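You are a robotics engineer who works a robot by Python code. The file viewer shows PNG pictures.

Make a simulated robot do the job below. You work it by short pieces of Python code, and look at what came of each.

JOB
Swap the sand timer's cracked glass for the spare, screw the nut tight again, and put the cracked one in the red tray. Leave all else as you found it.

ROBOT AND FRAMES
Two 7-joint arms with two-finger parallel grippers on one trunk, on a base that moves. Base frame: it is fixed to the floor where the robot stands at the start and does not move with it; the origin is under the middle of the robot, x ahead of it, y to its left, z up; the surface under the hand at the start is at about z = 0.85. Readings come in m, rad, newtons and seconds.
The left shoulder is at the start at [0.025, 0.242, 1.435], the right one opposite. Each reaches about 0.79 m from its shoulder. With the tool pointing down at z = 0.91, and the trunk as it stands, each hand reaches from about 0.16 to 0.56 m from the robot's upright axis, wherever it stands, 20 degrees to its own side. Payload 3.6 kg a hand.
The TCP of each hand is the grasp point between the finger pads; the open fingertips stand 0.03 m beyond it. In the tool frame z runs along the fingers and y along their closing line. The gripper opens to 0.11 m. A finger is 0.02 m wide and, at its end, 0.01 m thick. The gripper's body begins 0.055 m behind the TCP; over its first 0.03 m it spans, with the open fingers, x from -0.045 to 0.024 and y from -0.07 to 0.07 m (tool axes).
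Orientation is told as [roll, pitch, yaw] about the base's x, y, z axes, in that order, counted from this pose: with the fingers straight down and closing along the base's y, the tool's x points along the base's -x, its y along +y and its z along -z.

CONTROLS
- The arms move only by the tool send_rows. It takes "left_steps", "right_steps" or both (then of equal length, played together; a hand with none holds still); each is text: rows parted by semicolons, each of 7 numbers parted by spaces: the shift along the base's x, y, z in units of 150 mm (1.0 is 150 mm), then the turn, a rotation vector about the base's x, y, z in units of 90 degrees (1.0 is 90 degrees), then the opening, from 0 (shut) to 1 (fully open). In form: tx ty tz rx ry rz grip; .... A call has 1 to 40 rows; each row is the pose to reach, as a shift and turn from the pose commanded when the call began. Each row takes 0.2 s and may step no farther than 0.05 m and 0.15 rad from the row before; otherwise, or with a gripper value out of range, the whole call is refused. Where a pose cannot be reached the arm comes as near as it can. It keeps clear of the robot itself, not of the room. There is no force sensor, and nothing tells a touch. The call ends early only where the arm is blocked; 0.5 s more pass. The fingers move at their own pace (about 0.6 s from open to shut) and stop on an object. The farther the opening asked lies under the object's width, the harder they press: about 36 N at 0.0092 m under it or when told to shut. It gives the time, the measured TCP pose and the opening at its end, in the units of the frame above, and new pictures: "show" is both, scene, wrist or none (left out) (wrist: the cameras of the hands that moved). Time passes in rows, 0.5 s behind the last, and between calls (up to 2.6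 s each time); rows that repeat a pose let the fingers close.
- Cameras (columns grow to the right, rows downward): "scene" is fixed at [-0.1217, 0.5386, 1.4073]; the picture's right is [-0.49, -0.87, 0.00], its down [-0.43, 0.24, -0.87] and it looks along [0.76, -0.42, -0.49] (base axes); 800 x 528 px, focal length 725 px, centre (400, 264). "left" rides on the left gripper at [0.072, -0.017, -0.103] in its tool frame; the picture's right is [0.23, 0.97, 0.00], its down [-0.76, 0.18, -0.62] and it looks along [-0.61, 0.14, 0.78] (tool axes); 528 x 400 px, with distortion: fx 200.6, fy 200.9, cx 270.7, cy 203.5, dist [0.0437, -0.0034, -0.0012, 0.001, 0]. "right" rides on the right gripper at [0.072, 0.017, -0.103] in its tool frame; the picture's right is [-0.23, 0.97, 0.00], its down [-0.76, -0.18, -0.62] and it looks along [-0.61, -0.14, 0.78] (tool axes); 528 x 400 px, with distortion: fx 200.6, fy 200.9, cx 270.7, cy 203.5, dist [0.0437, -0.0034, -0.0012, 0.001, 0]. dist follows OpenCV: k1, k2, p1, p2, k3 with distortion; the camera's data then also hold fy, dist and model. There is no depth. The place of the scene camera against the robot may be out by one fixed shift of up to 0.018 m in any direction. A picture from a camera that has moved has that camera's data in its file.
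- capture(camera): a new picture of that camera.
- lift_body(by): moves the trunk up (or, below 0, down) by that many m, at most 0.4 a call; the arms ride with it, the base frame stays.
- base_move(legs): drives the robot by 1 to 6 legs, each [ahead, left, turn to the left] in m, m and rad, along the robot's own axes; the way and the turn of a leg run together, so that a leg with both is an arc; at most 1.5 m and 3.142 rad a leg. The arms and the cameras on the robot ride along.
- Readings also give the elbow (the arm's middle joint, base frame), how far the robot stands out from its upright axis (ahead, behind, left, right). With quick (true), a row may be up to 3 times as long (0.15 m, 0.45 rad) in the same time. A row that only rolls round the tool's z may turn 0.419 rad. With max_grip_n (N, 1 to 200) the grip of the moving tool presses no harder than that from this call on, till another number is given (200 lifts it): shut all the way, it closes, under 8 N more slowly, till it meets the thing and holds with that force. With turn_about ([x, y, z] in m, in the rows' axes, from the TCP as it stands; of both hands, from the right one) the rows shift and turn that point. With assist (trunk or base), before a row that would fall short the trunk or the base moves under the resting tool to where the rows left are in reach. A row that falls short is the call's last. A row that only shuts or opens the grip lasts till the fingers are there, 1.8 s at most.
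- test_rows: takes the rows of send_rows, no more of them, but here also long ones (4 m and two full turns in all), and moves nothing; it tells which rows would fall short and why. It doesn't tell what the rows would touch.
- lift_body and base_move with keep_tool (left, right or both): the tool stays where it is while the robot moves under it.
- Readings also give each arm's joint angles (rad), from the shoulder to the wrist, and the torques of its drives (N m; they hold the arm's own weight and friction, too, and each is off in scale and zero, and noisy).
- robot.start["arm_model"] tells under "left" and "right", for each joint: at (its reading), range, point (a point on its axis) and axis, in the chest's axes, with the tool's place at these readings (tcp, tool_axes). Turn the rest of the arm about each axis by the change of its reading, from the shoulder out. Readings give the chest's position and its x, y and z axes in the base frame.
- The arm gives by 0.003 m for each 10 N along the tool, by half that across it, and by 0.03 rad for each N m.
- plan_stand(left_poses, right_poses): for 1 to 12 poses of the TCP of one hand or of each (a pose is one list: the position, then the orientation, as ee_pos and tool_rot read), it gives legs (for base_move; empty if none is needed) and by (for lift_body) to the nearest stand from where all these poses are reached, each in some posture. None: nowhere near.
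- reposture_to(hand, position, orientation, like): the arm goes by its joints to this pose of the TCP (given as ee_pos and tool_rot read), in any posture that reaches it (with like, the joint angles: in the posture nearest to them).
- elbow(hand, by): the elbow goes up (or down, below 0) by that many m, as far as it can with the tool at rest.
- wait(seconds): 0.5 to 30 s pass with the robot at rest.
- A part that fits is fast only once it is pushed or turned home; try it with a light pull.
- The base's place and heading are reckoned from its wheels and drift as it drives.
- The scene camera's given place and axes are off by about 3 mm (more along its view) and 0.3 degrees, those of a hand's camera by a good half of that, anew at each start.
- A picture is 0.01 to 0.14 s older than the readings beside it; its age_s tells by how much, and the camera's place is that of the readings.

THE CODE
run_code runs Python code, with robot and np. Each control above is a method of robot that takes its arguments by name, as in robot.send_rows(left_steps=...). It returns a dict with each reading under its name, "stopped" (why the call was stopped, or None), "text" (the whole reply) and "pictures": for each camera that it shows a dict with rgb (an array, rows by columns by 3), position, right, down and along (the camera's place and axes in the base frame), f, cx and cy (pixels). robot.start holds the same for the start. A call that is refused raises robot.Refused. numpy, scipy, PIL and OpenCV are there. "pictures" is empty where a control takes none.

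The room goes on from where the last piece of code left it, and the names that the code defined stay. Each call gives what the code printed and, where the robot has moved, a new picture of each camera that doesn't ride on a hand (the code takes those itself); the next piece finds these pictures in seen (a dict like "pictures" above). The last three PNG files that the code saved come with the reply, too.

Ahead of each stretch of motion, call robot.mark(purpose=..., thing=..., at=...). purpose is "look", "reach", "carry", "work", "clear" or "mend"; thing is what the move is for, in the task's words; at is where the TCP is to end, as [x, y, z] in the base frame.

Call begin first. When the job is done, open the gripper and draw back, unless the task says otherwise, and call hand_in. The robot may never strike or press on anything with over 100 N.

Request:
begin()

```text
The code runs in /workdir/runs/start0.
time: 0.0
left_ee_pos: [0.3133, 0.4744, 1.0851]
left_tool_rot: [-0.001, 0.001, -0.001]
left_width: 0.1102
left_joint angles: [0.01, 1.41, -0.393, 1.874, 1.714, -1.48, 0.81]
left_joint torques: [5.85, 11.11, 7.39, 0.13, -0.02, 0.1, 0.12]
left_elbow: [0.0517, 0.547, 1.3728]
right_ee_pos: [0.3481, 0.0189, 1.0277]
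right_tool_rot: [-0.001, -0.003, 0.0]
right_width: 0.1099
right_joint angles: [0.983, 0.155, -1.562, 1.56, 1.532, -1.791, 1.986]
right_joint torques: [13.2, -2.41, 5.49, 3.39, 0.04, -0.07, -0.04]
right_elbow: [0.2816, -0.2594, 1.2602]
trunk travel left (down, up): [-0.549, 0.214]
robot x, y, heading: [0.0003, -0.0023, -0.0]
stands out: [0.405, 0.283, 0.614, 0.315]
chest position: [0.006, 0.0002, 1.4361]
chest axes: [[0.9999, 0.0, -0.0154], [0.0, 1.0, -0.0002], [0.0154, 0.0002, 0.9999]]
at 0 s; pictures: scene
```

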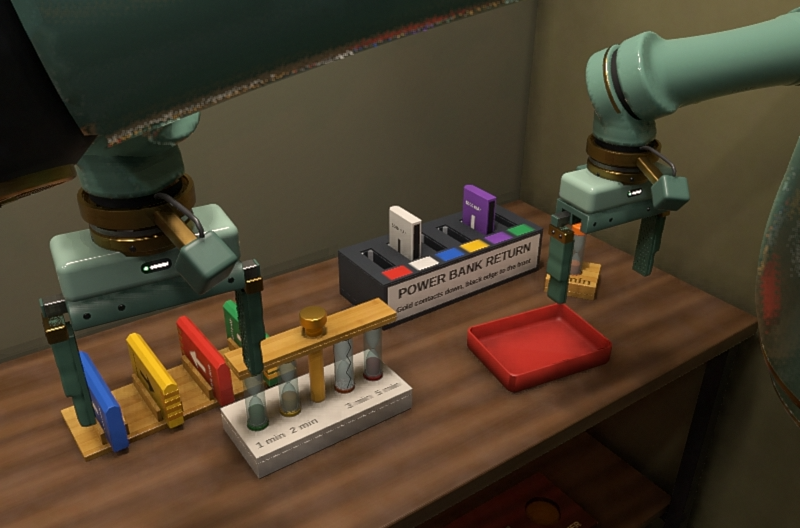

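```python
from PIL import Image
import os
print(robot.start.keys())
P={}
for c in ['scene','left','right']:
    r=robot.capture(camera=c)
    p=r['pictures'][c]; P[c]=p
    print({k:v for k,v in p.items() if k!='rgb'})
    im=Image.fromarray(p['rgb'])
    if c=='scene':
        im=im.crop((200,270,440,490)).resize((1200,1100),Image.LANCZOS)
    else:
        im=im.resize((1320,1000),Image.LANCZOS)
    im.save(f'{c}.png')
print(robot.start['arm_model'])
```

```text
dict_keys(['stopped', 'text', 'time', 'left_ee_pos', 'left_tool_rot', 'left_width', 'left_joint angles', 'left_joint torques', 'left_elbow', 'right_ee_pos', 'right_tool_rot', 'right_width', 'right_joint angles', 'right_joint torques', 'right_elbow', 'trunk travel left (down, up)', 'robot x, y, heading', 'stands out', 'chest position', 'chest axes', 'pictures', 'arm_model'])
{'position': array([-0.1217,  0.5386,  1.4073]), 'right': array([-0.486, -0.874,  0.   ]), 'down': array([-0.4298,  0.239 , -0.8707]), 'along': array([ 0.761 , -0.4231, -0.4918]), 'f': 725.3, 'cx': 400.0, 'cy': 264.0, 'age_s': 0.02}
{'position': array([0.2415, 0.4555, 1.1865]), 'right': array([-2.269e-01,  9.740e-01,  2.000e-04]), 'down': array([0.7614, 0.1773, 0.6236]), 'along': array([ 0.6072,  0.1416, -0.7818]), 'f': 200.6, 'cx': 270.7, 'cy': 203.5, 'fy': 200.9, 'dist': array([ 0.0437, -0.0034, -0.0012,  0.001 ,  0.    ]), 'model': 'radial', 'age_s': 0.019}
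{'position': array([0.2752, 0.0363, 1.1284]), 'right': array([ 0.2274,  0.9739, -0.0011]), 'down': array([ 0.7612, -0.177 ,  0.6239]), 'along': array([ 0.6074, -0.1427, -0.7815]), 'f': 200.6, 'cx': 270.7, 'cy': 203.5, 'fy': 200.9, 'dist': array([ 0.0437, -0.0034, -0.0012,  0.001 ,  0.    ]), 'model': 'radial', 'age_s': 0.026}
{'left': {'at': [0.00995, 1.41092, -0.39287, 1.87361, 1.71479, -1.48056, 0.81053], 'range': [[-1.15192, 2.96706], [-0.40143, 2.56563], [-2.56563, 2.56563], [0.03491, 2.51327], [-2.86234, 2.86234], [-2.86234, 2.86234], [-3.00197, 3.00197]], 'point': [[0.0195, 0.1734, 0.0003], [0.0195, 0.2414, 0.0003], [0.0197, 0.3338, -0.0146], [0.0471, 0.5476, -0.06], [0.1368, 0.5421, -0.0957], [0.3101, 0.4731, -0.1553], [0.3109, 0.4731, -0.2103]], 'axis': [[0.0, -1.0, -0.0002], [0.9999, 0.0, 0.0102], [-0.0016, -0.9873, 0.1589], [-0.3736, -0.1468, -0.9159], [-0.8849, 0.3525, 0.3044], [-0.6346, -0.5974, 0.4902], [-0.0153, -0.0005, 0.9999]], 'slides': [False, False, False, False, False, False, False], 'tcp': [0.313, 0.4732, -0.3453], 'tool_axes': [[-0.9999, -0.0008, -0.0153], [-0.0008, 1.0, 0.0005], [0.0153, 0.0005, -0.9999]]}, 'right': {'at': [0.98279, 0.15586, -1.56137, 1.56015, 1.5317, -1.79088, 1.98636], 'range': [[-1.15192, 2.96706], [-0.40143, 2.56563], [-2.56563, 2.56563], [0.03491, 2.51327], [-2.86234, 2.86234], [-2.86234, 2.86234], [-3.00197, 3.00197]], 'point': [[0.0195, -0.174, 0.0002], [0.0195, -0.242, 0.0002], [0.0965, -0.2565, -0.0511], [0.28, -0.2616, -0.173], [0.3171, -0.1755, -0.1966], [0.3451, 0.0176, -0.213], [0.346, 0.0176, -0.268]], 'axis': [[0.0, -1.0, -0.0002], [-0.5544, 0.0002, -0.8323], [0.8222, -0.1551, -0.5477], [0.5531, -0.0095, 0.833], [0.1431, 0.9862, -0.0838], [0.8004, 0.3497, -0.4869], [0.0166, 0.0003, -0.9999]], 'slides': [False, False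, False, False, False, False, False], 'tcp': [0.3483, 0.0176, -0.403], 'tool_axes': [[-0.9999, 0.0, -0.0166], [0.0, 1.0, 0.0003], [0.0166, 0.0003, -0.9999]]}}
at 0 s; pictures: scene.png, left.png, right.png
```

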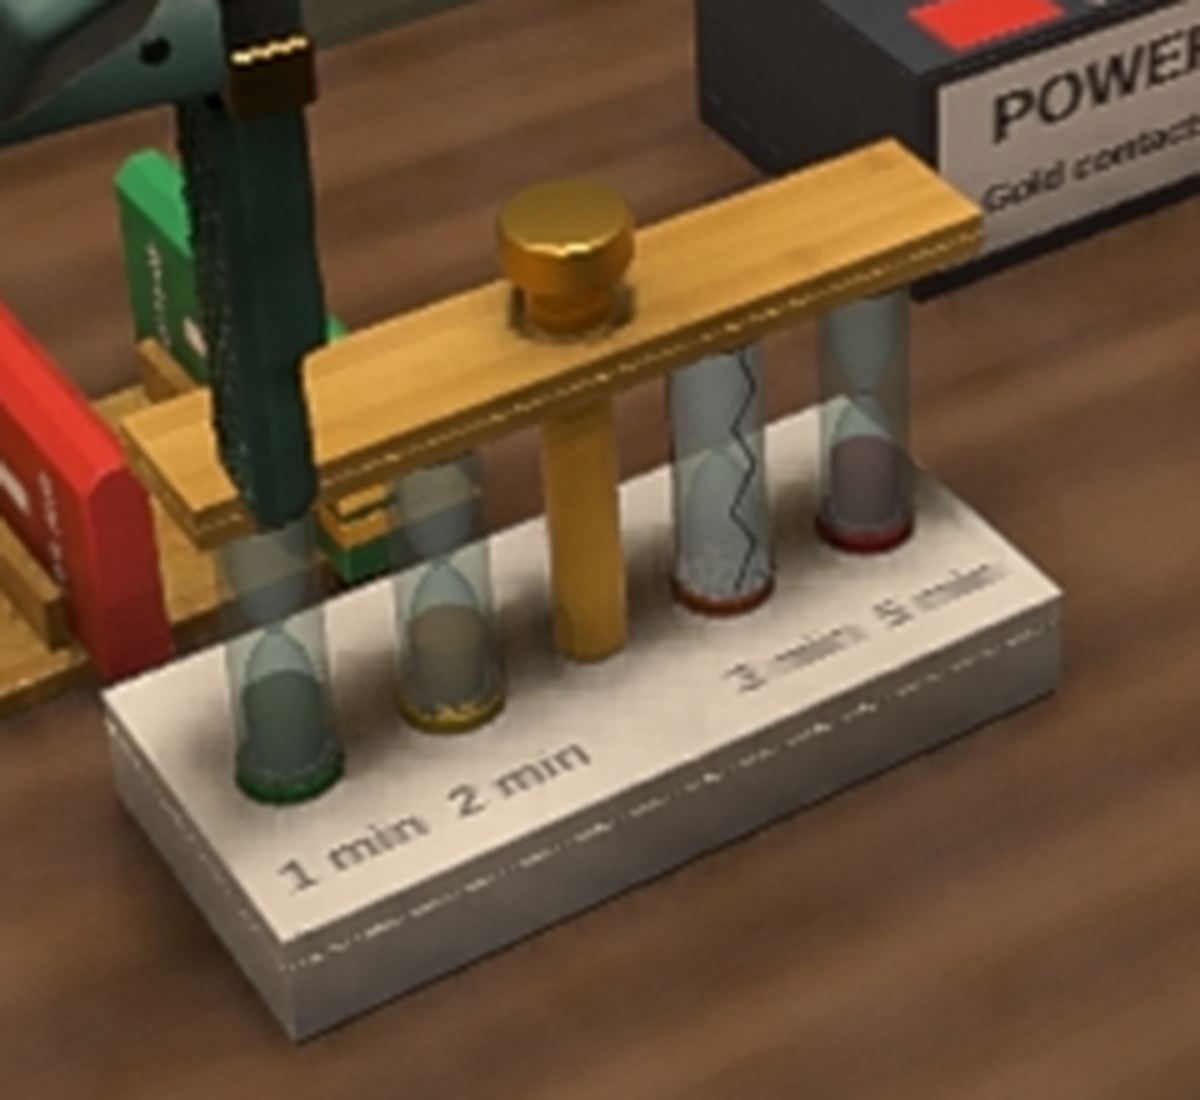

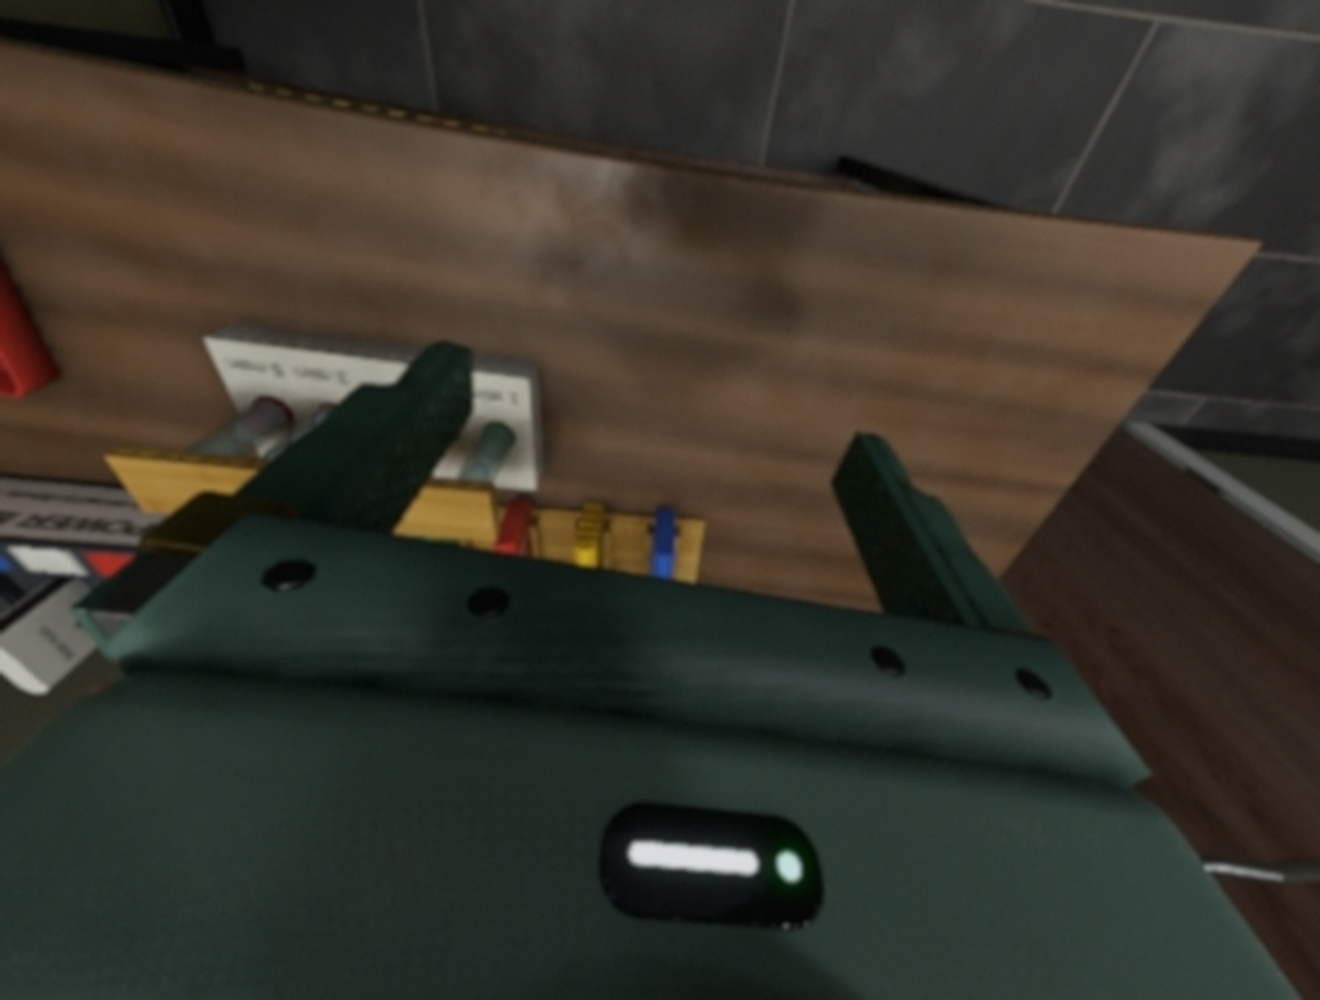

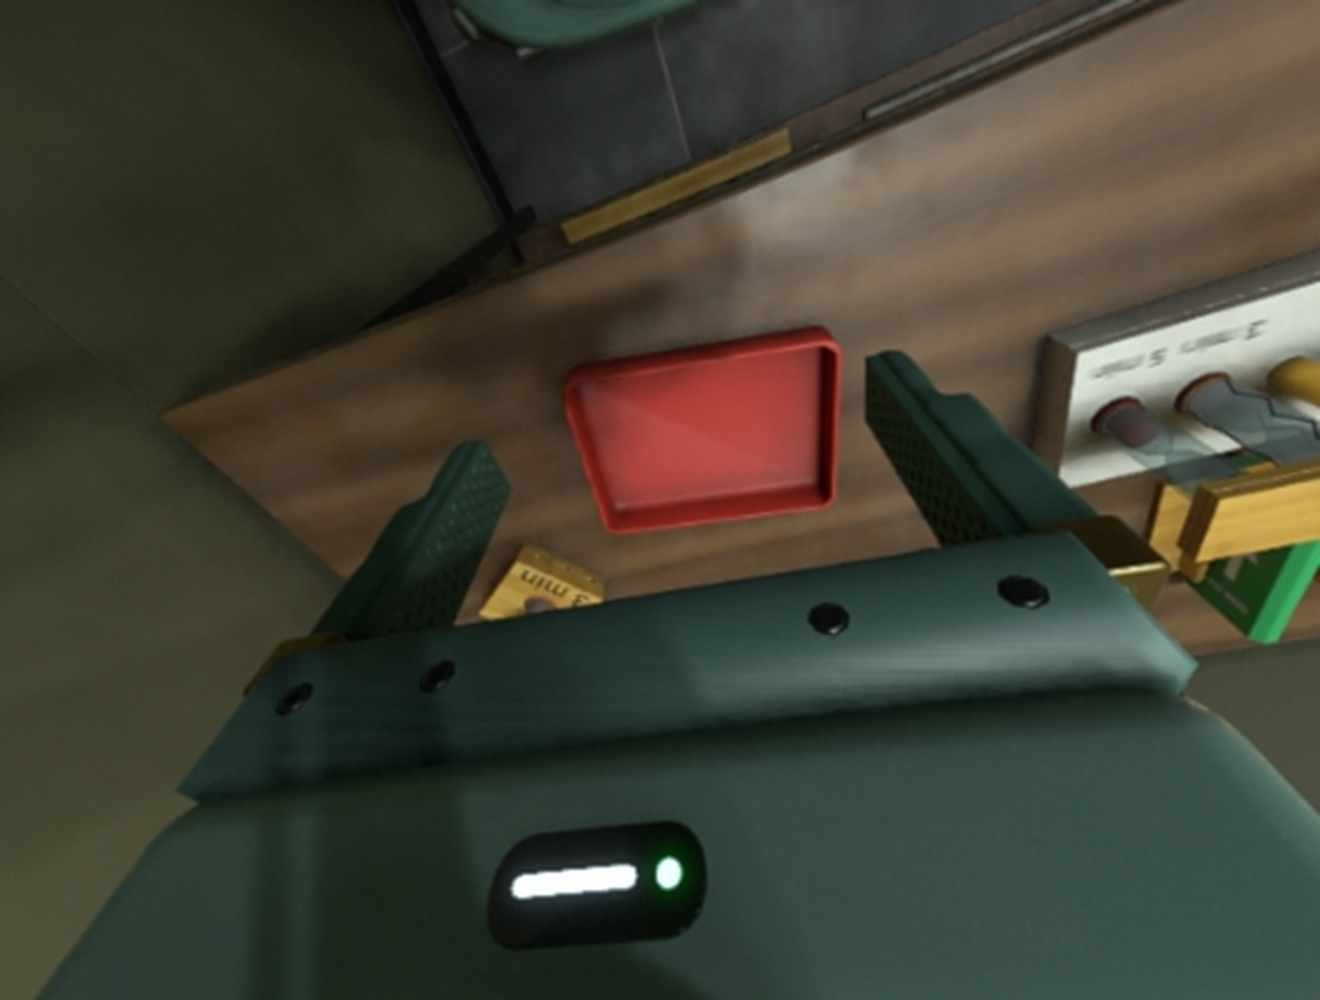

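```python
import cv2
from scipy.spatial.transform import Rotation as Rot
np.set_printoptions(precision=4,suppress=True)
def K(p): return np.array([[p['f'],0,p['cx']],[0,p.get('fy',p['f']),p['cy']],[0,0,1.]])
def D(p): return np.array(p.get('dist',np.zeros(5)),float)
def RC(p): return np.array([p['right'],p['down'],p['along']],float)
def ray(p,u,v):
    n=cv2.undistortPoints(np.array([[[u,v]]],float),K(p),D(p))[0,0]
    d=RC(p).T@np.array([n[0],n[1],1]); return np.array(p['position'],float),d/np.linalg.norm(d)
def onz(p,u,v,z):
    o,d=ray(p,u,v); return o+d*(z-o[2])/d[2]
def proj(p,X):
    X=np.atleast_2d(np.array(X,float)); c=(X-p['position'])@RC(p).T
    return cv2.projectPoints(c,np.zeros(3),np.zeros(3),K(p),D(p))[0][:,0]
def tri(obs):
    A=np.zeros((3,3));b=np.zeros(3);rs=[]
    for p,u,v in obs:
        o,d=ray(p,u,v);M=np.eye(3)-np.outer(d,d);A+=M;b+=M@o;rs.append((M,o))
    X=np.linalg.solve(A,b); return X,[round(float(np.linalg.norm(M@(X-o))),4) for M,o in rs]
from PIL import ImageDraw
def crop(p,box,s,name,pts=None,gain=1.0,step=None):
    a=p['rgb'] if isinstance(p,dict) else p
    a=np.clip(255*(a/255.)**(1/gain),0,255).astype(np.uint8)
    im=Image.fromarray(a).crop(box); im=im.resize((im.width*s,im.height*s),Image.BICUBIC)
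    d=ImageDraw.Draw(im)
    if step is None: step=10 if s>=5 else 20
    for u in range((box[0]//step+1)*step,box[2],step):
        x=(u-box[0]+.5)*s; d.line([x,0,x,8],fill='yellow'); d.text((x-8,9),str(u),fill='yellow')
    for v in range((box[1]//step+1)*step,box[3],step):
        y=(v-box[1]+.5)*s; d.line([0,y,8,y],fill='yellow'); d.text((10,y-5),str(v),fill='yellow')
    if pts is not None:
        for u,v in pts:
            x=(u-box[0]+.5)*s;y=(v-box[1]+.5)*s; d.ellipse([x-2,y-2,x+2,y+2],outline='cyan')
    im.save(name)
def avg(c,n=6):
    ps=[robot.capture(camera=c)['pictures'][c] for i in range(n)]
    p=dict(ps[-1]); p['rgb']=np.mean([q['rgb'].astype(float) for q in ps],0).round().astype(np.uint8); return p
S0=avg('scene');L0=avg('left');R0=avg('right')
crop(S0,(270,285,420,425),8,'a.png',gain=1.2)
crop(S0,(520,200,640,320),9,'b.png',gain=1.3)
crop(R0,(400,80,528,270),6,'c.png',gain=1.2)
```

```text
at 0 s; pictures: a.png, b.png, c.png
```

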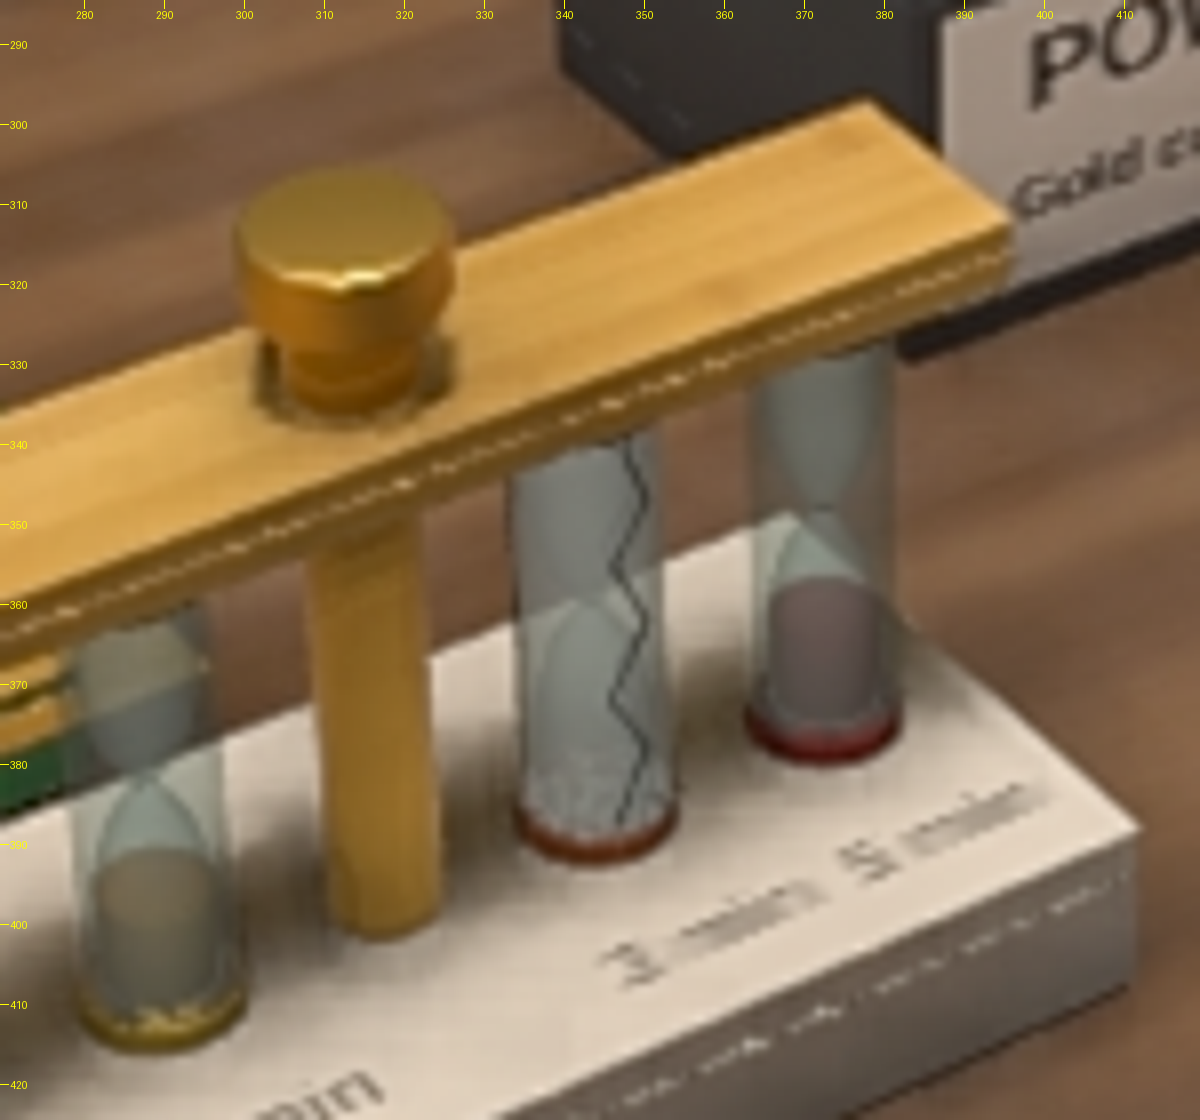

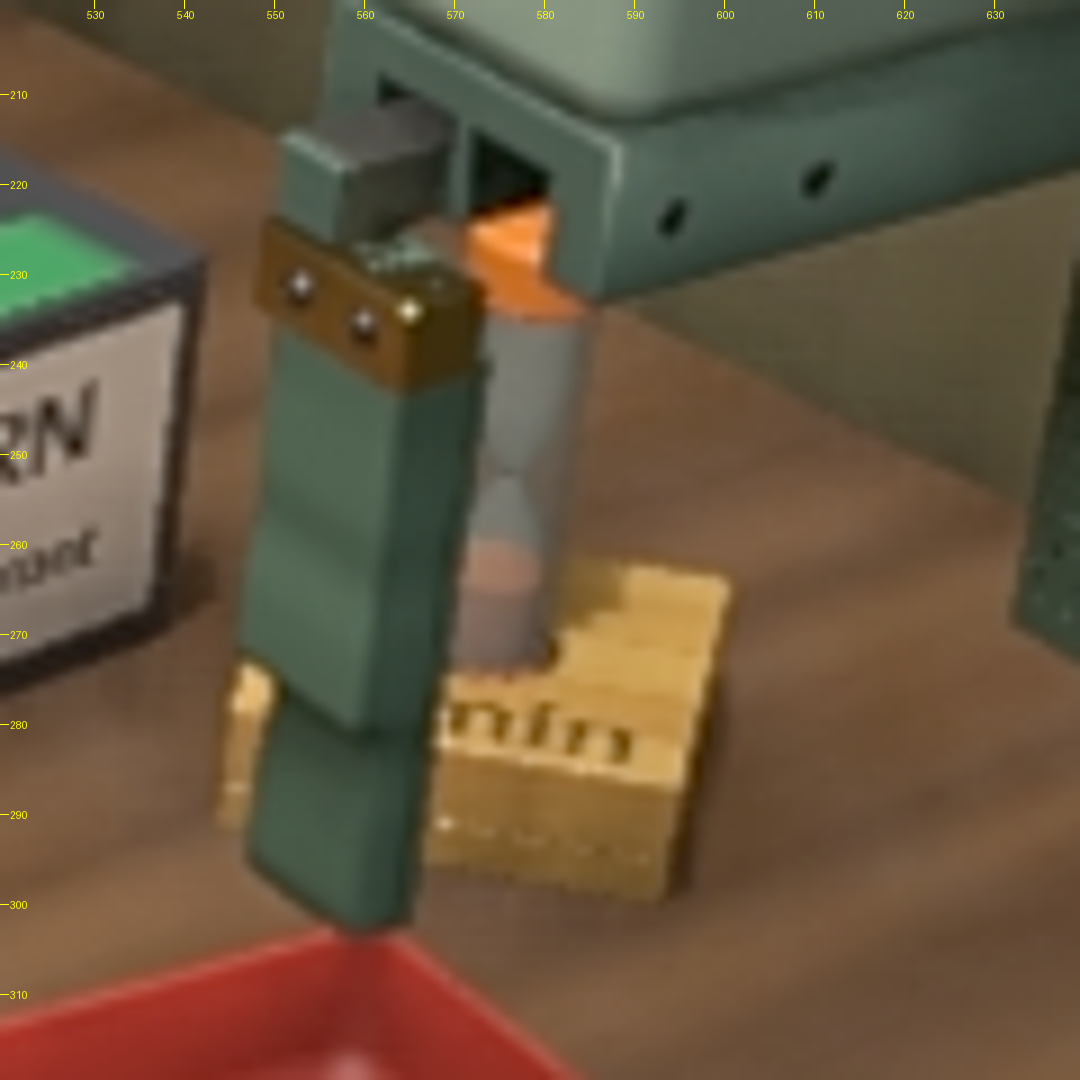

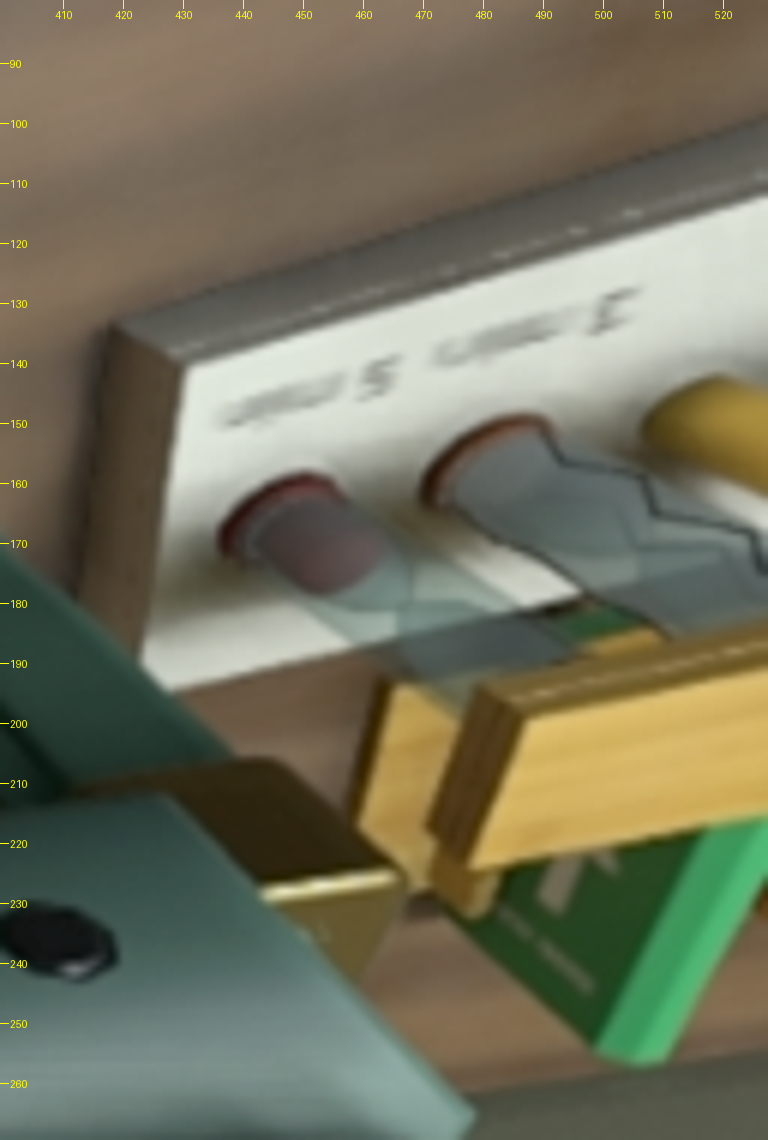

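```python
crop(L0,(30,120,230,240),6,'a.png',gain=1.3)
crop(S0,(210,330,330,485),7,'b.png',gain=1.2)
crop(R0,(180,120,350,260),7,'c.png',gain=1.2)
```

```text
at 0 s; pictures: a.png, b.png, c.png
```

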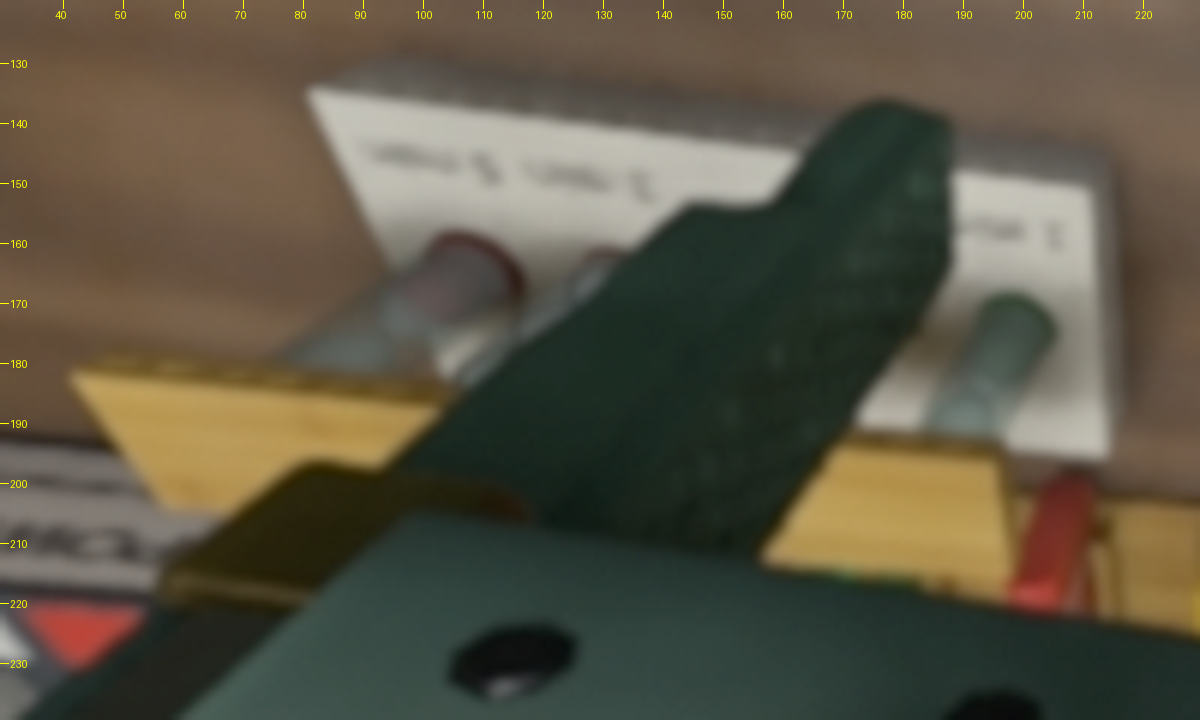

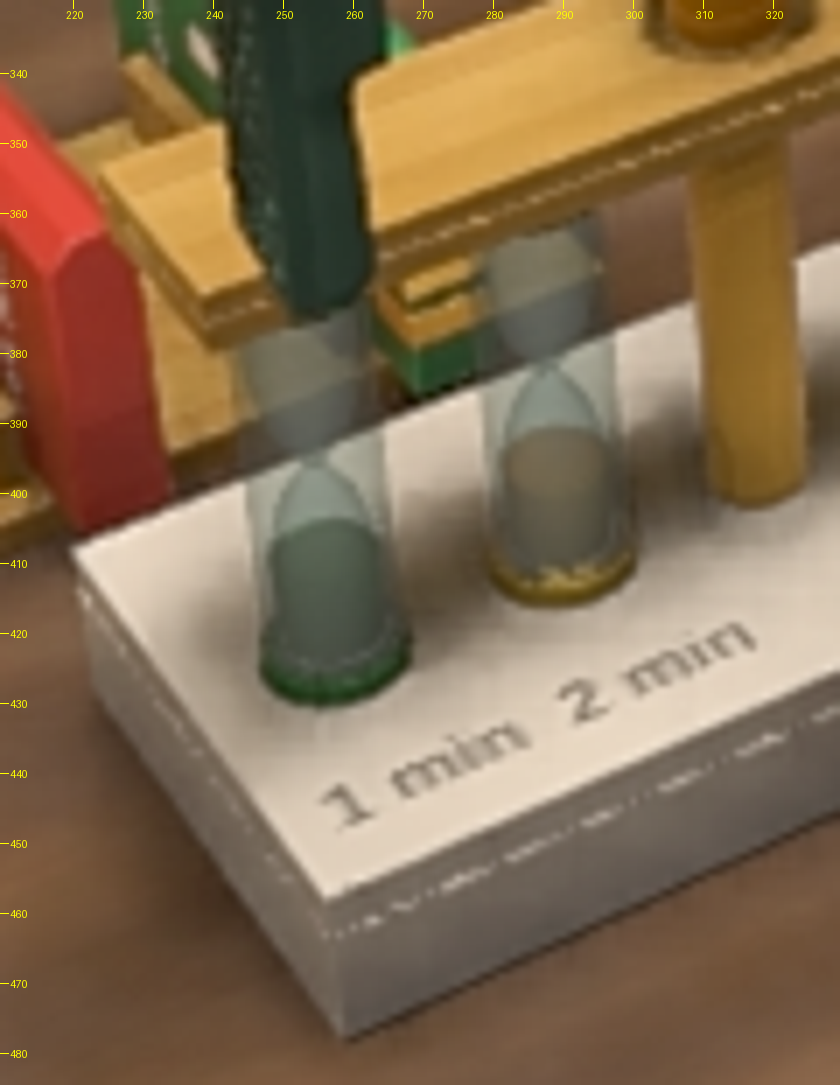

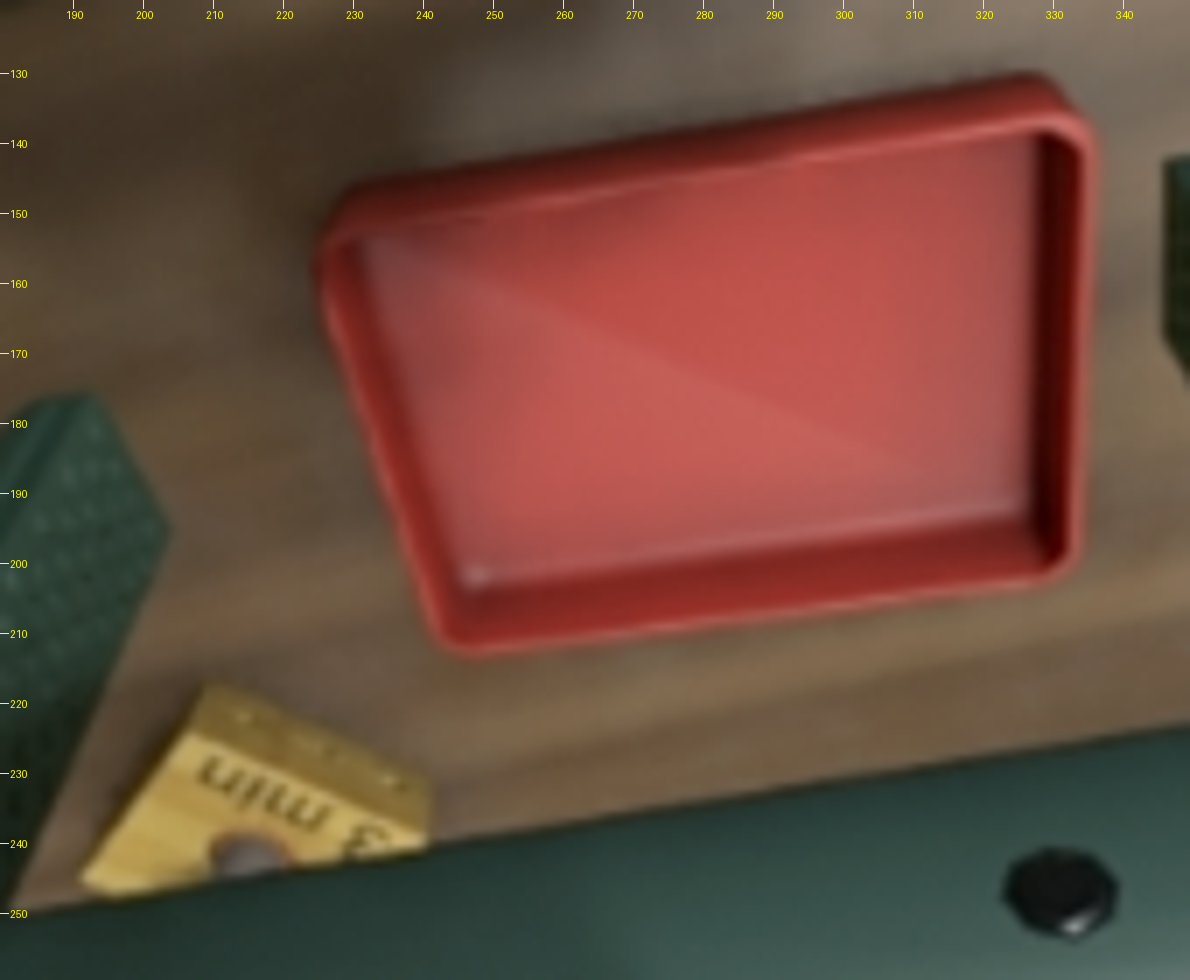

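```python
from scipy.optimize import least_squares
obs={'A':[('S',412,387.8),('L',80.5,133.8),('R',430.5,140.5)],
'B':[('S',256,458),('L',211.2,151)],'C':[('S',219.7,408),('L',214.3,195.8)],
'D':[('S',368.5,348.3),('R',422,195.5)],
'E':[('S',396,311.5),('L',41,181.5),('R',487,199)],'F':[('S',377.8,296.5),('R',477.3,224.5)],
'G':[('S',238.5,372),('L',195.8,196)],'Ab':[('S',410.5,407.5),('R',418,133)],
'k1':[('S',595,285),('R',206,224)],'k2':[('S',600.5,263.5),('R',190.5,245.5)],'k1b':[('S',593,299.5),('R',209,217)]}
cams={'S':S0,'L':L0,'R':R0}
for k,o in obs.items(): print(k,*tri([(cams[c],u,v) for c,u,v in o]))
print('LR',tri([(L0,80.5,133.8),(R0,430.5,140.5)]),tri([(L0,41,181.5),(R0,487,199)]))
def adj(p,t,w):
    q=dict(p); q['position']=np.array(p['position'])+t; Rm=Rot.from_rotvec(w).as_matrix()
    for k in ['right','down','along']: q[k]=Rm@np.array(p[k])
    return q
names=list(obs)
X0=np.array([tri([(cams[c],u,v) for c,u,v in obs[k]])[0] for k in names])
def res(x):
    cs={c:adj(cams[c],x[6*i:6*i+3],x[6*i+3:6*i+6]) for i,c in enumerate('SLR')}
    X=x[18:].reshape(-1,3); r=[]
    for k,Xk in zip(names,X):
        for c,u,v in obs[k]: r+=list((proj(cs[c],Xk)[0]-[u,v])/0.5)
    r+=list(x[:3]/0.01)+list(x[3:6]/0.004)
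    for i in (1,2): r+=list(x[6*i:6*i+3]/0.0015)+list(x[6*i+3:6*i+6]/0.004)
    g=dict(zip(names,X))
    r+=[(g[a][2]-g[b][2])/0.0003 for a,b in ['AB','AC','AD','EF','EG',('Ab','k1b'),('k1','k2')]]
    r+=list((g['A']-g['Ab'])[:2]/0.0005)+list((g['A']-g['B']-g['D']+g['C'])[:2]/0.0005)
    return r
s=least_squares(res,np.r_[np.zeros(18),X0.ravel()])
print(s.cost,s.x[:18].reshape(3,6))
G=dict(zip(names,s.x[18:].reshape(-1,3)))
for k in G: print(k,G[k])
Sc=adj(S0,s.x[:3],s.x[3:6]); sc_adj=s.x[:6].copy()
```

```text
A [0.4198 0.2103 0.8834] [0.0125, 0.0068, 0.0065]
B [0.3746 0.4083 0.9232] [0.0062, 0.0062]
C [0.4415 0.4195 0.9367] [0.007, 0.007]
D [0.518  0.2223 0.8783] [0.0086, 0.0086]
E [0.4472 0.2165 0.9702] [0.0121, 0.0071, 0.0062]
F [0.4915 0.2232 0.9674] [0.0079, 0.0079]
G [0.3726 0.4154 1.0267] [0.0048, 0.0048]
Ab [0.4271 0.2132 0.8507] [0.0089, 0.0089]
k1 [ 0.4979 -0.1262  0.8793] [0.0091, 0.0091]
k2 [ 0.5577 -0.192   0.866 ] [0.0082, 0.0082]
k1b [ 0.504  -0.1314  0.8515] [0.0077, 0.0077]
LR (array([0.4155, 0.2053, 0.8805]), [0.0005, 0.0005]) (array([0.4425, 0.2113, 0.9675]), [0.0001, 0.0001])
8.989698093485686 [[-0.0097 -0.0087 -0.0113 -0.0052  0.0015 -0.0007]
 [ 0.0003  0.0002 -0.0001  0.0017 -0.0007  0.0013]
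 [-0.     -0.      0.0003  0.0027  0.002  -0.0012]]
A [0.4162 0.2067 0.88  ]
B [0.3966 0.3946 0.88  ]
C [0.4857 0.4038 0.8801]
D [0.5052 0.2158 0.8801]
E [0.4431 0.2123 0.9675]
F [0.4788 0.2159 0.9676]
G [0.4227 0.3944 0.9675]
Ab [0.4165 0.2072 0.8518]
k1 [ 0.4893 -0.1291  0.8772]
k2 [ 0.5336 -0.1802  0.8771]
k1b [ 0.4929 -0.1324  0.8518]
at 0 s; pictures: none, as the robot has not moved
```

```python
u=(G['B']-G['A']+G['G']-G['E']+G['C']-G['D']);u[2]=0;u/=np.linalg.norm(u);print('long axis',u,np.degrees(np.arctan2(-u[0],u[1])))
H=onz(Sc,223.5,354.5,0.9675);print('H',H,'bar centre',(H+G['E']+G['F']+G['G'])/4)
for n,(a,b) in dict(g1=(257.3,423),g2=(289.8,409),post=(317.5,397),g3=(344.3,386),g5=(372.5,374)).items(): print(n,onz(Sc,a,b,0.881))
bc=(H+G['E']+G['F']+G['G'])/4
for z in np.arange(0.965,1.0,0.005): print(round(z,3),proj(Sc,[bc[0],bc[1],z]))
print('scale',np.dot(np.array([bc[0],bc[1],.985])-Sc['position'],Sc['along'])/725.3)
print('tray',[onz(Sc,a,b,0.872) for a,b in [(467,330),(561,303),(612,345),(513,376)]])
Rc=adj(R0,s.x[12:15],s.x[15:18]);Lc=adj(L0,s.x[6:9],s.x[9:12])
print('trayR',[onz(Rc,a,b,0.872) for a,b in [(223,153),(335,135),(333,202),(243,214)]])
print('spare',onz(Sc,574.5,270,0.877),onz(Rc,215,243,0.877))
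print('table edge',[onz(Sc,a,b,0.851) for a,b in [(757,321),(600,395),(400,497),(527,200),(0,362)]])
print('powerbank',[onz(Sc,a,b,0.851) for a,b in [(339,293),(384,330),(538,270)]])
print('rack',[onz(Sc,a,b,0.86) for a,b in [(62,410),(85,455),(230,394)]])
crop(S0,(0,260,800,528),2,'a.png',gain=1.2)
```

```text
long axis [-0.1058  0.9944  0.    ] 6.07594906595013
H [0.4568 0.3985 0.9675] bar centre [0.4503 0.3053 0.9675]
g1 [0.4428 0.3769 0.881 ]
g2 [0.447  0.3392 0.881 ]
post [0.451  0.3055 0.881 ]
g3 [0.454  0.2718 0.881 ]
g5 [0.458  0.2345 0.881 ]
0.965 [[313.7593 333.7689]]
0.97 [[313.5014 329.7676]]
0.975 [[313.2419 325.74  ]]
0.98 [[312.9805 321.6856]]
0.985 [[312.7175 317.6044]]
0.99 [[312.4527 313.496 ]]
0.995 [[312.1862 309.3602]]
1.0 [[311.9178 305.1966]]
scale 0.001019626977978707
tray [array([0.4904, 0.0832, 0.872 ]), array([ 0.4828, -0.0635,  0.872 ]), array([ 0.3775, -0.0556,  0.872 ]), array([0.3868, 0.0885, 0.872 ])]
trayR [array([ 0.3739, -0.0531,  0.872 ]), array([0.3841, 0.0952, 0.872 ]), array([0.4939, 0.0887, 0.872 ]), array([ 0.4851, -0.0612,  0.872 ])]
spare [ 0.5367 -0.133   0.877 ] [ 0.5384 -0.1334  0.877 ]
table edge [array([ 0.345 , -0.2903,  0.851 ]), array([0.3304, 0.0034, 0.851 ]), array([0.3081, 0.2818, 0.851 ]), array([ 0.8094, -0.2618,  0.851 ]), array([0.7334, 0.6078, 0.851 ])]
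powerbank [array([0.6805, 0.1742, 0.851 ]), array([0.5678, 0.1614, 0.851 ]), array([ 0.5966, -0.1177,  0.851 ])]
rack [array([0.5901, 0.5525, 0.86  ]), array([0.505 , 0.5411, 0.86  ]), array([0.5275, 0.3816, 0.86  ])]
at 0 s; pictures: a.png
```

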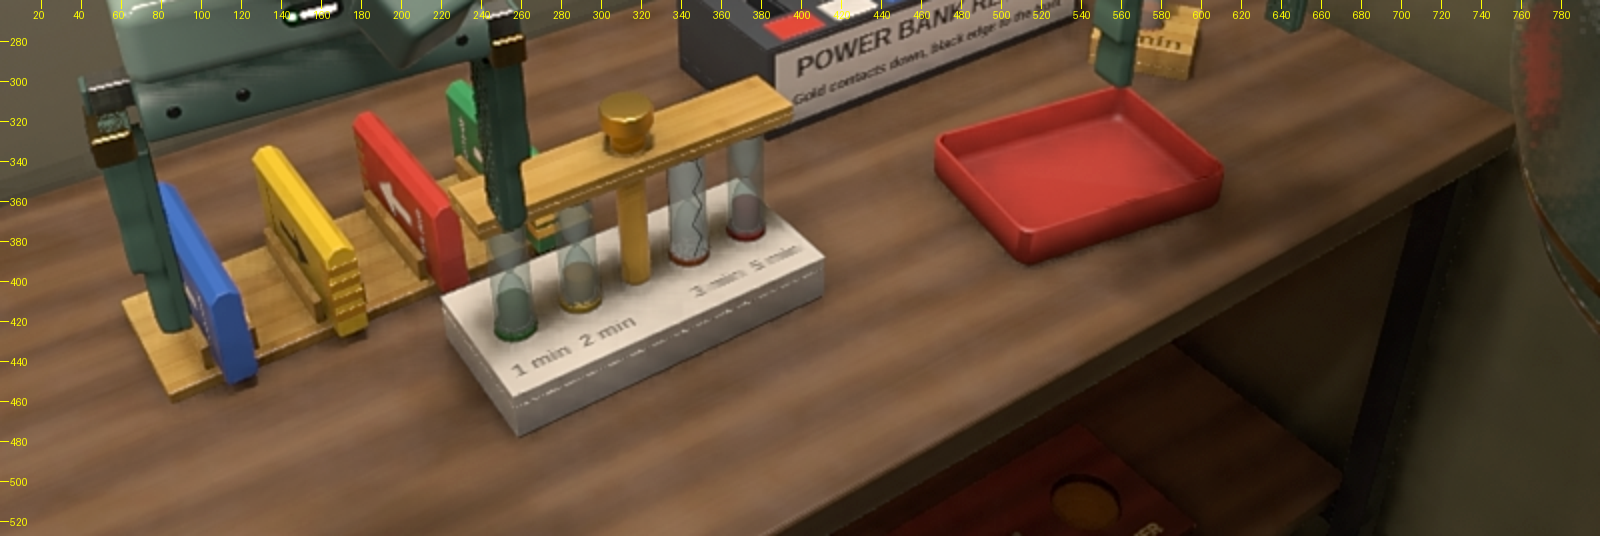

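```python
R00=np.diag([-1.,1,-1])
def Rtool(rpy): return Rot.from_euler('xyz',rpy).as_matrix()@R00
def rpy_of(Rm): return Rot.from_matrix(Rm@R00.T).as_euler('xyz')
def ori(yaw,tilt=0):
    # yaw about z (deg); tilt: fingers lean forward along the yaw direction (deg)
    return (Rot.from_euler('z',yaw,degrees=True)*Rot.from_euler('y',-tilt,degrees=True)).as_matrix()@R00
def pose(p,Rm): return [float(x) for x in list(p)+list(rpy_of(Rm))]
print(ori(96,55))
Lp=[pose([0.4505,0.3054,0.995],ori(y)) for y in (-80,0,80)]+[pose([0.4505,0.3054,1.06],ori(6)),pose([0.37,0.45,0.875],ori(6))]
def ps(Lp,Rp):
    r=robot.plan_stand(left_poses=Lp,right_poses=Rp); print(r['text'] if isinstance(r,dict) else r)
for t,yw in [(0,96),(25,96),(30,50),(45,50)]:
    Rp=[pose([0.46,0.225,0.88],ori(96,55)),pose([0.454,0.272,0.95],ori(yw,t)),pose([0.454,0.272,1.06],ori(yw,t)),pose([0.537,-0.133,0.95],ori(0,t)),pose([0.435,0.017,0.88],ori(40,40))]
    print(t,yw); ps(Lp,Rp)
print('hold only'); ps(Lp,[pose([0.46,0.225,0.88],ori(96,55))])
ps(Lp,[pose([0.46,0.225,0.88],ori(96,65))])
```

```text
[[ 0.06   -0.9945 -0.0856]
 [-0.5704 -0.1045  0.8147]
 [-0.8192  0.     -0.5736]]
0 96
legs: [[0.075, 0.15, 0.0]]
by: -0.2
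25 96
legs: [[0.075, 0.15, 0.0]]
by: -0.2
30 50
legs: [[0.075, 0.075, 0.0]]
by: -0.2
45 50
legs: [[0.075, 0.075, 0.0]]
by: -0.2
hold only
legs: []
by: -0.4
legs: []
by: -0.4
at 0 s; pictures: scene
```

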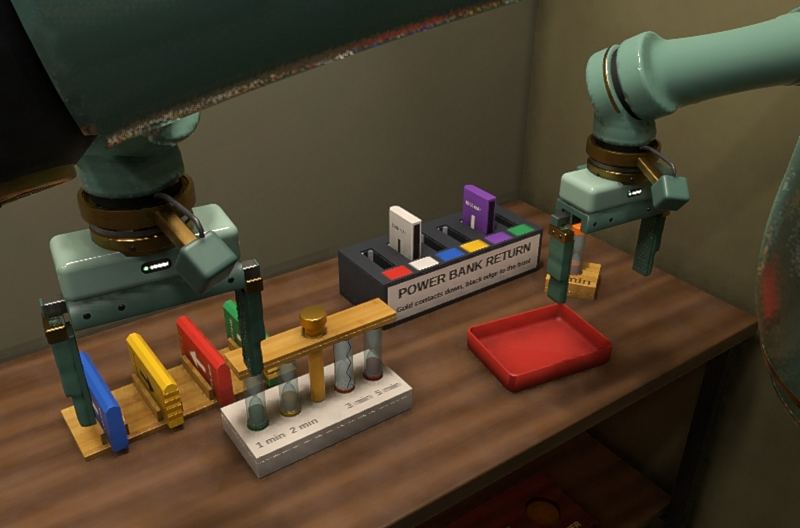

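```python
crop(R0,(140,0,480,130),4,'a.png',gain=1.8)
crop(L0,(0,0,528,130),3,'b.png',gain=1.8)
crop(S0,(480,380,800,528),4,'c.png',gain=2.2)
for z in (0.0,0.1,0.2,0.3,0.4):
    print(z,'base',onz(Rc,215,19,z),onz(Rc,250,10,z),onz(Rc,275,0,z),'shelf',onz(Rc,208,93,z),onz(Rc,345,42,z),'S',onz(Sc,671,500,z))
print(tri([(Rc,208,93),(Sc,671,500)]))
AM=robot.start['arm_model']
def fk(h,q,full=False):
    m=AM[h];Rm=np.eye(3);t=np.zeros(3);pts=[];axs=[]
    for i in range(7):
        a=np.array(m['axis'][i]);a=a/np.linalg.norm(a);p=np.array(m['point'][i])
        pts.append(Rm@p+t);axs.append(Rm@a)
        Ri=Rot.from_rotvec(a*(q[i]-m['at'][i])).as_matrix()
        t=t+Rm@(p-Ri@p);Rm=Rm@Ri
    X=Rm@np.array(m['tcp'])+t;Rt=Rm@np.array(m['tool_axes']).T
    return (X,Rt,np.array(pts),np.array(axs)) if full else (X,Rt)
def ik(h,X,Rt,q0,chest,n=60):
    cp,cR=chest;Xc=cR.T@(np.array(X)-cp);Rc_=cR.T@Rt;q=np.array(q0,float);lim=np.array(AM[h]['range'])
    for it in range(n):
        x,Rm,pts,axs=fk(h,q,True)
        e=np.r_[Xc-x,0.2*Rot.from_matrix(Rc_@Rm.T).as_rotvec()]
        if np.linalg.norm(e)<2e-4: break
        J=np.vstack([np.cross(axs,x-pts).T,0.2*axs.T])
        dq=J.T@np.linalg.solve(J@J.T+1e-4*np.eye(6),e)
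        dq*=min(1,0.3/np.abs(dq).max());q=np.clip(q+dq,lim[:,0]+.02,lim[:,1]-.02)
    return q,np.linalg.norm(e),pts@cR.T+cp
st=robot.start
ch0=(np.array(st['chest position']),np.array(st['chest axes']).T)
print(ch0[1]@fk('left',st['left_joint angles'])[0]+ch0[0])
```

```text
0.0 base [ 0.1648 -0.1702  0.    ] [ 0.1721 -0.0239  0.    ] [0.1686 0.0789 0.    ] shelf [ 0.3996 -0.3105  0.    ] [0.3597 0.3454 0.    ] S [ 0.6603 -0.6924  0.    ]
0.1 base [ 0.1746 -0.1519  0.1   ] [ 0.1812 -0.0185  0.1   ] [0.1781 0.0751 0.1   ] shelf [ 0.3886 -0.2797  0.1   ] [0.3522 0.318  0.1   ] S [ 0.6036 -0.6049  0.1   ]
0.2 base [ 0.1844 -0.1336  0.2   ] [ 0.1904 -0.0132  0.2   ] [0.1875 0.0714 0.2   ] shelf [ 0.3776 -0.249   0.2   ] [0.3447 0.2906 0.2   ] S [ 0.5468 -0.5173  0.2   ]
0.3 base [ 0.1941 -0.1153  0.3   ] [ 0.1995 -0.0079  0.3   ] [0.1969 0.0676 0.3   ] shelf [ 0.3666 -0.2183  0.3   ] [0.3372 0.2632 0.3   ] S [ 0.4901 -0.4298  0.3   ]
0.4 base [ 0.2039 -0.097   0.4   ] [ 0.2086 -0.0025  0.4   ] [0.2064 0.0638 0.4   ] shelf [ 0.3555 -0.1876  0.4   ] [0.3297 0.2359 0.4   ] S [ 0.4334 -0.3422  0.4   ]
(array([ 0.3166, -0.1291,  0.6287]), [0.018, 0.018])
[0.3137 0.4729 1.0857]
at 0 s; pictures: a.png, b.png, c.png
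```

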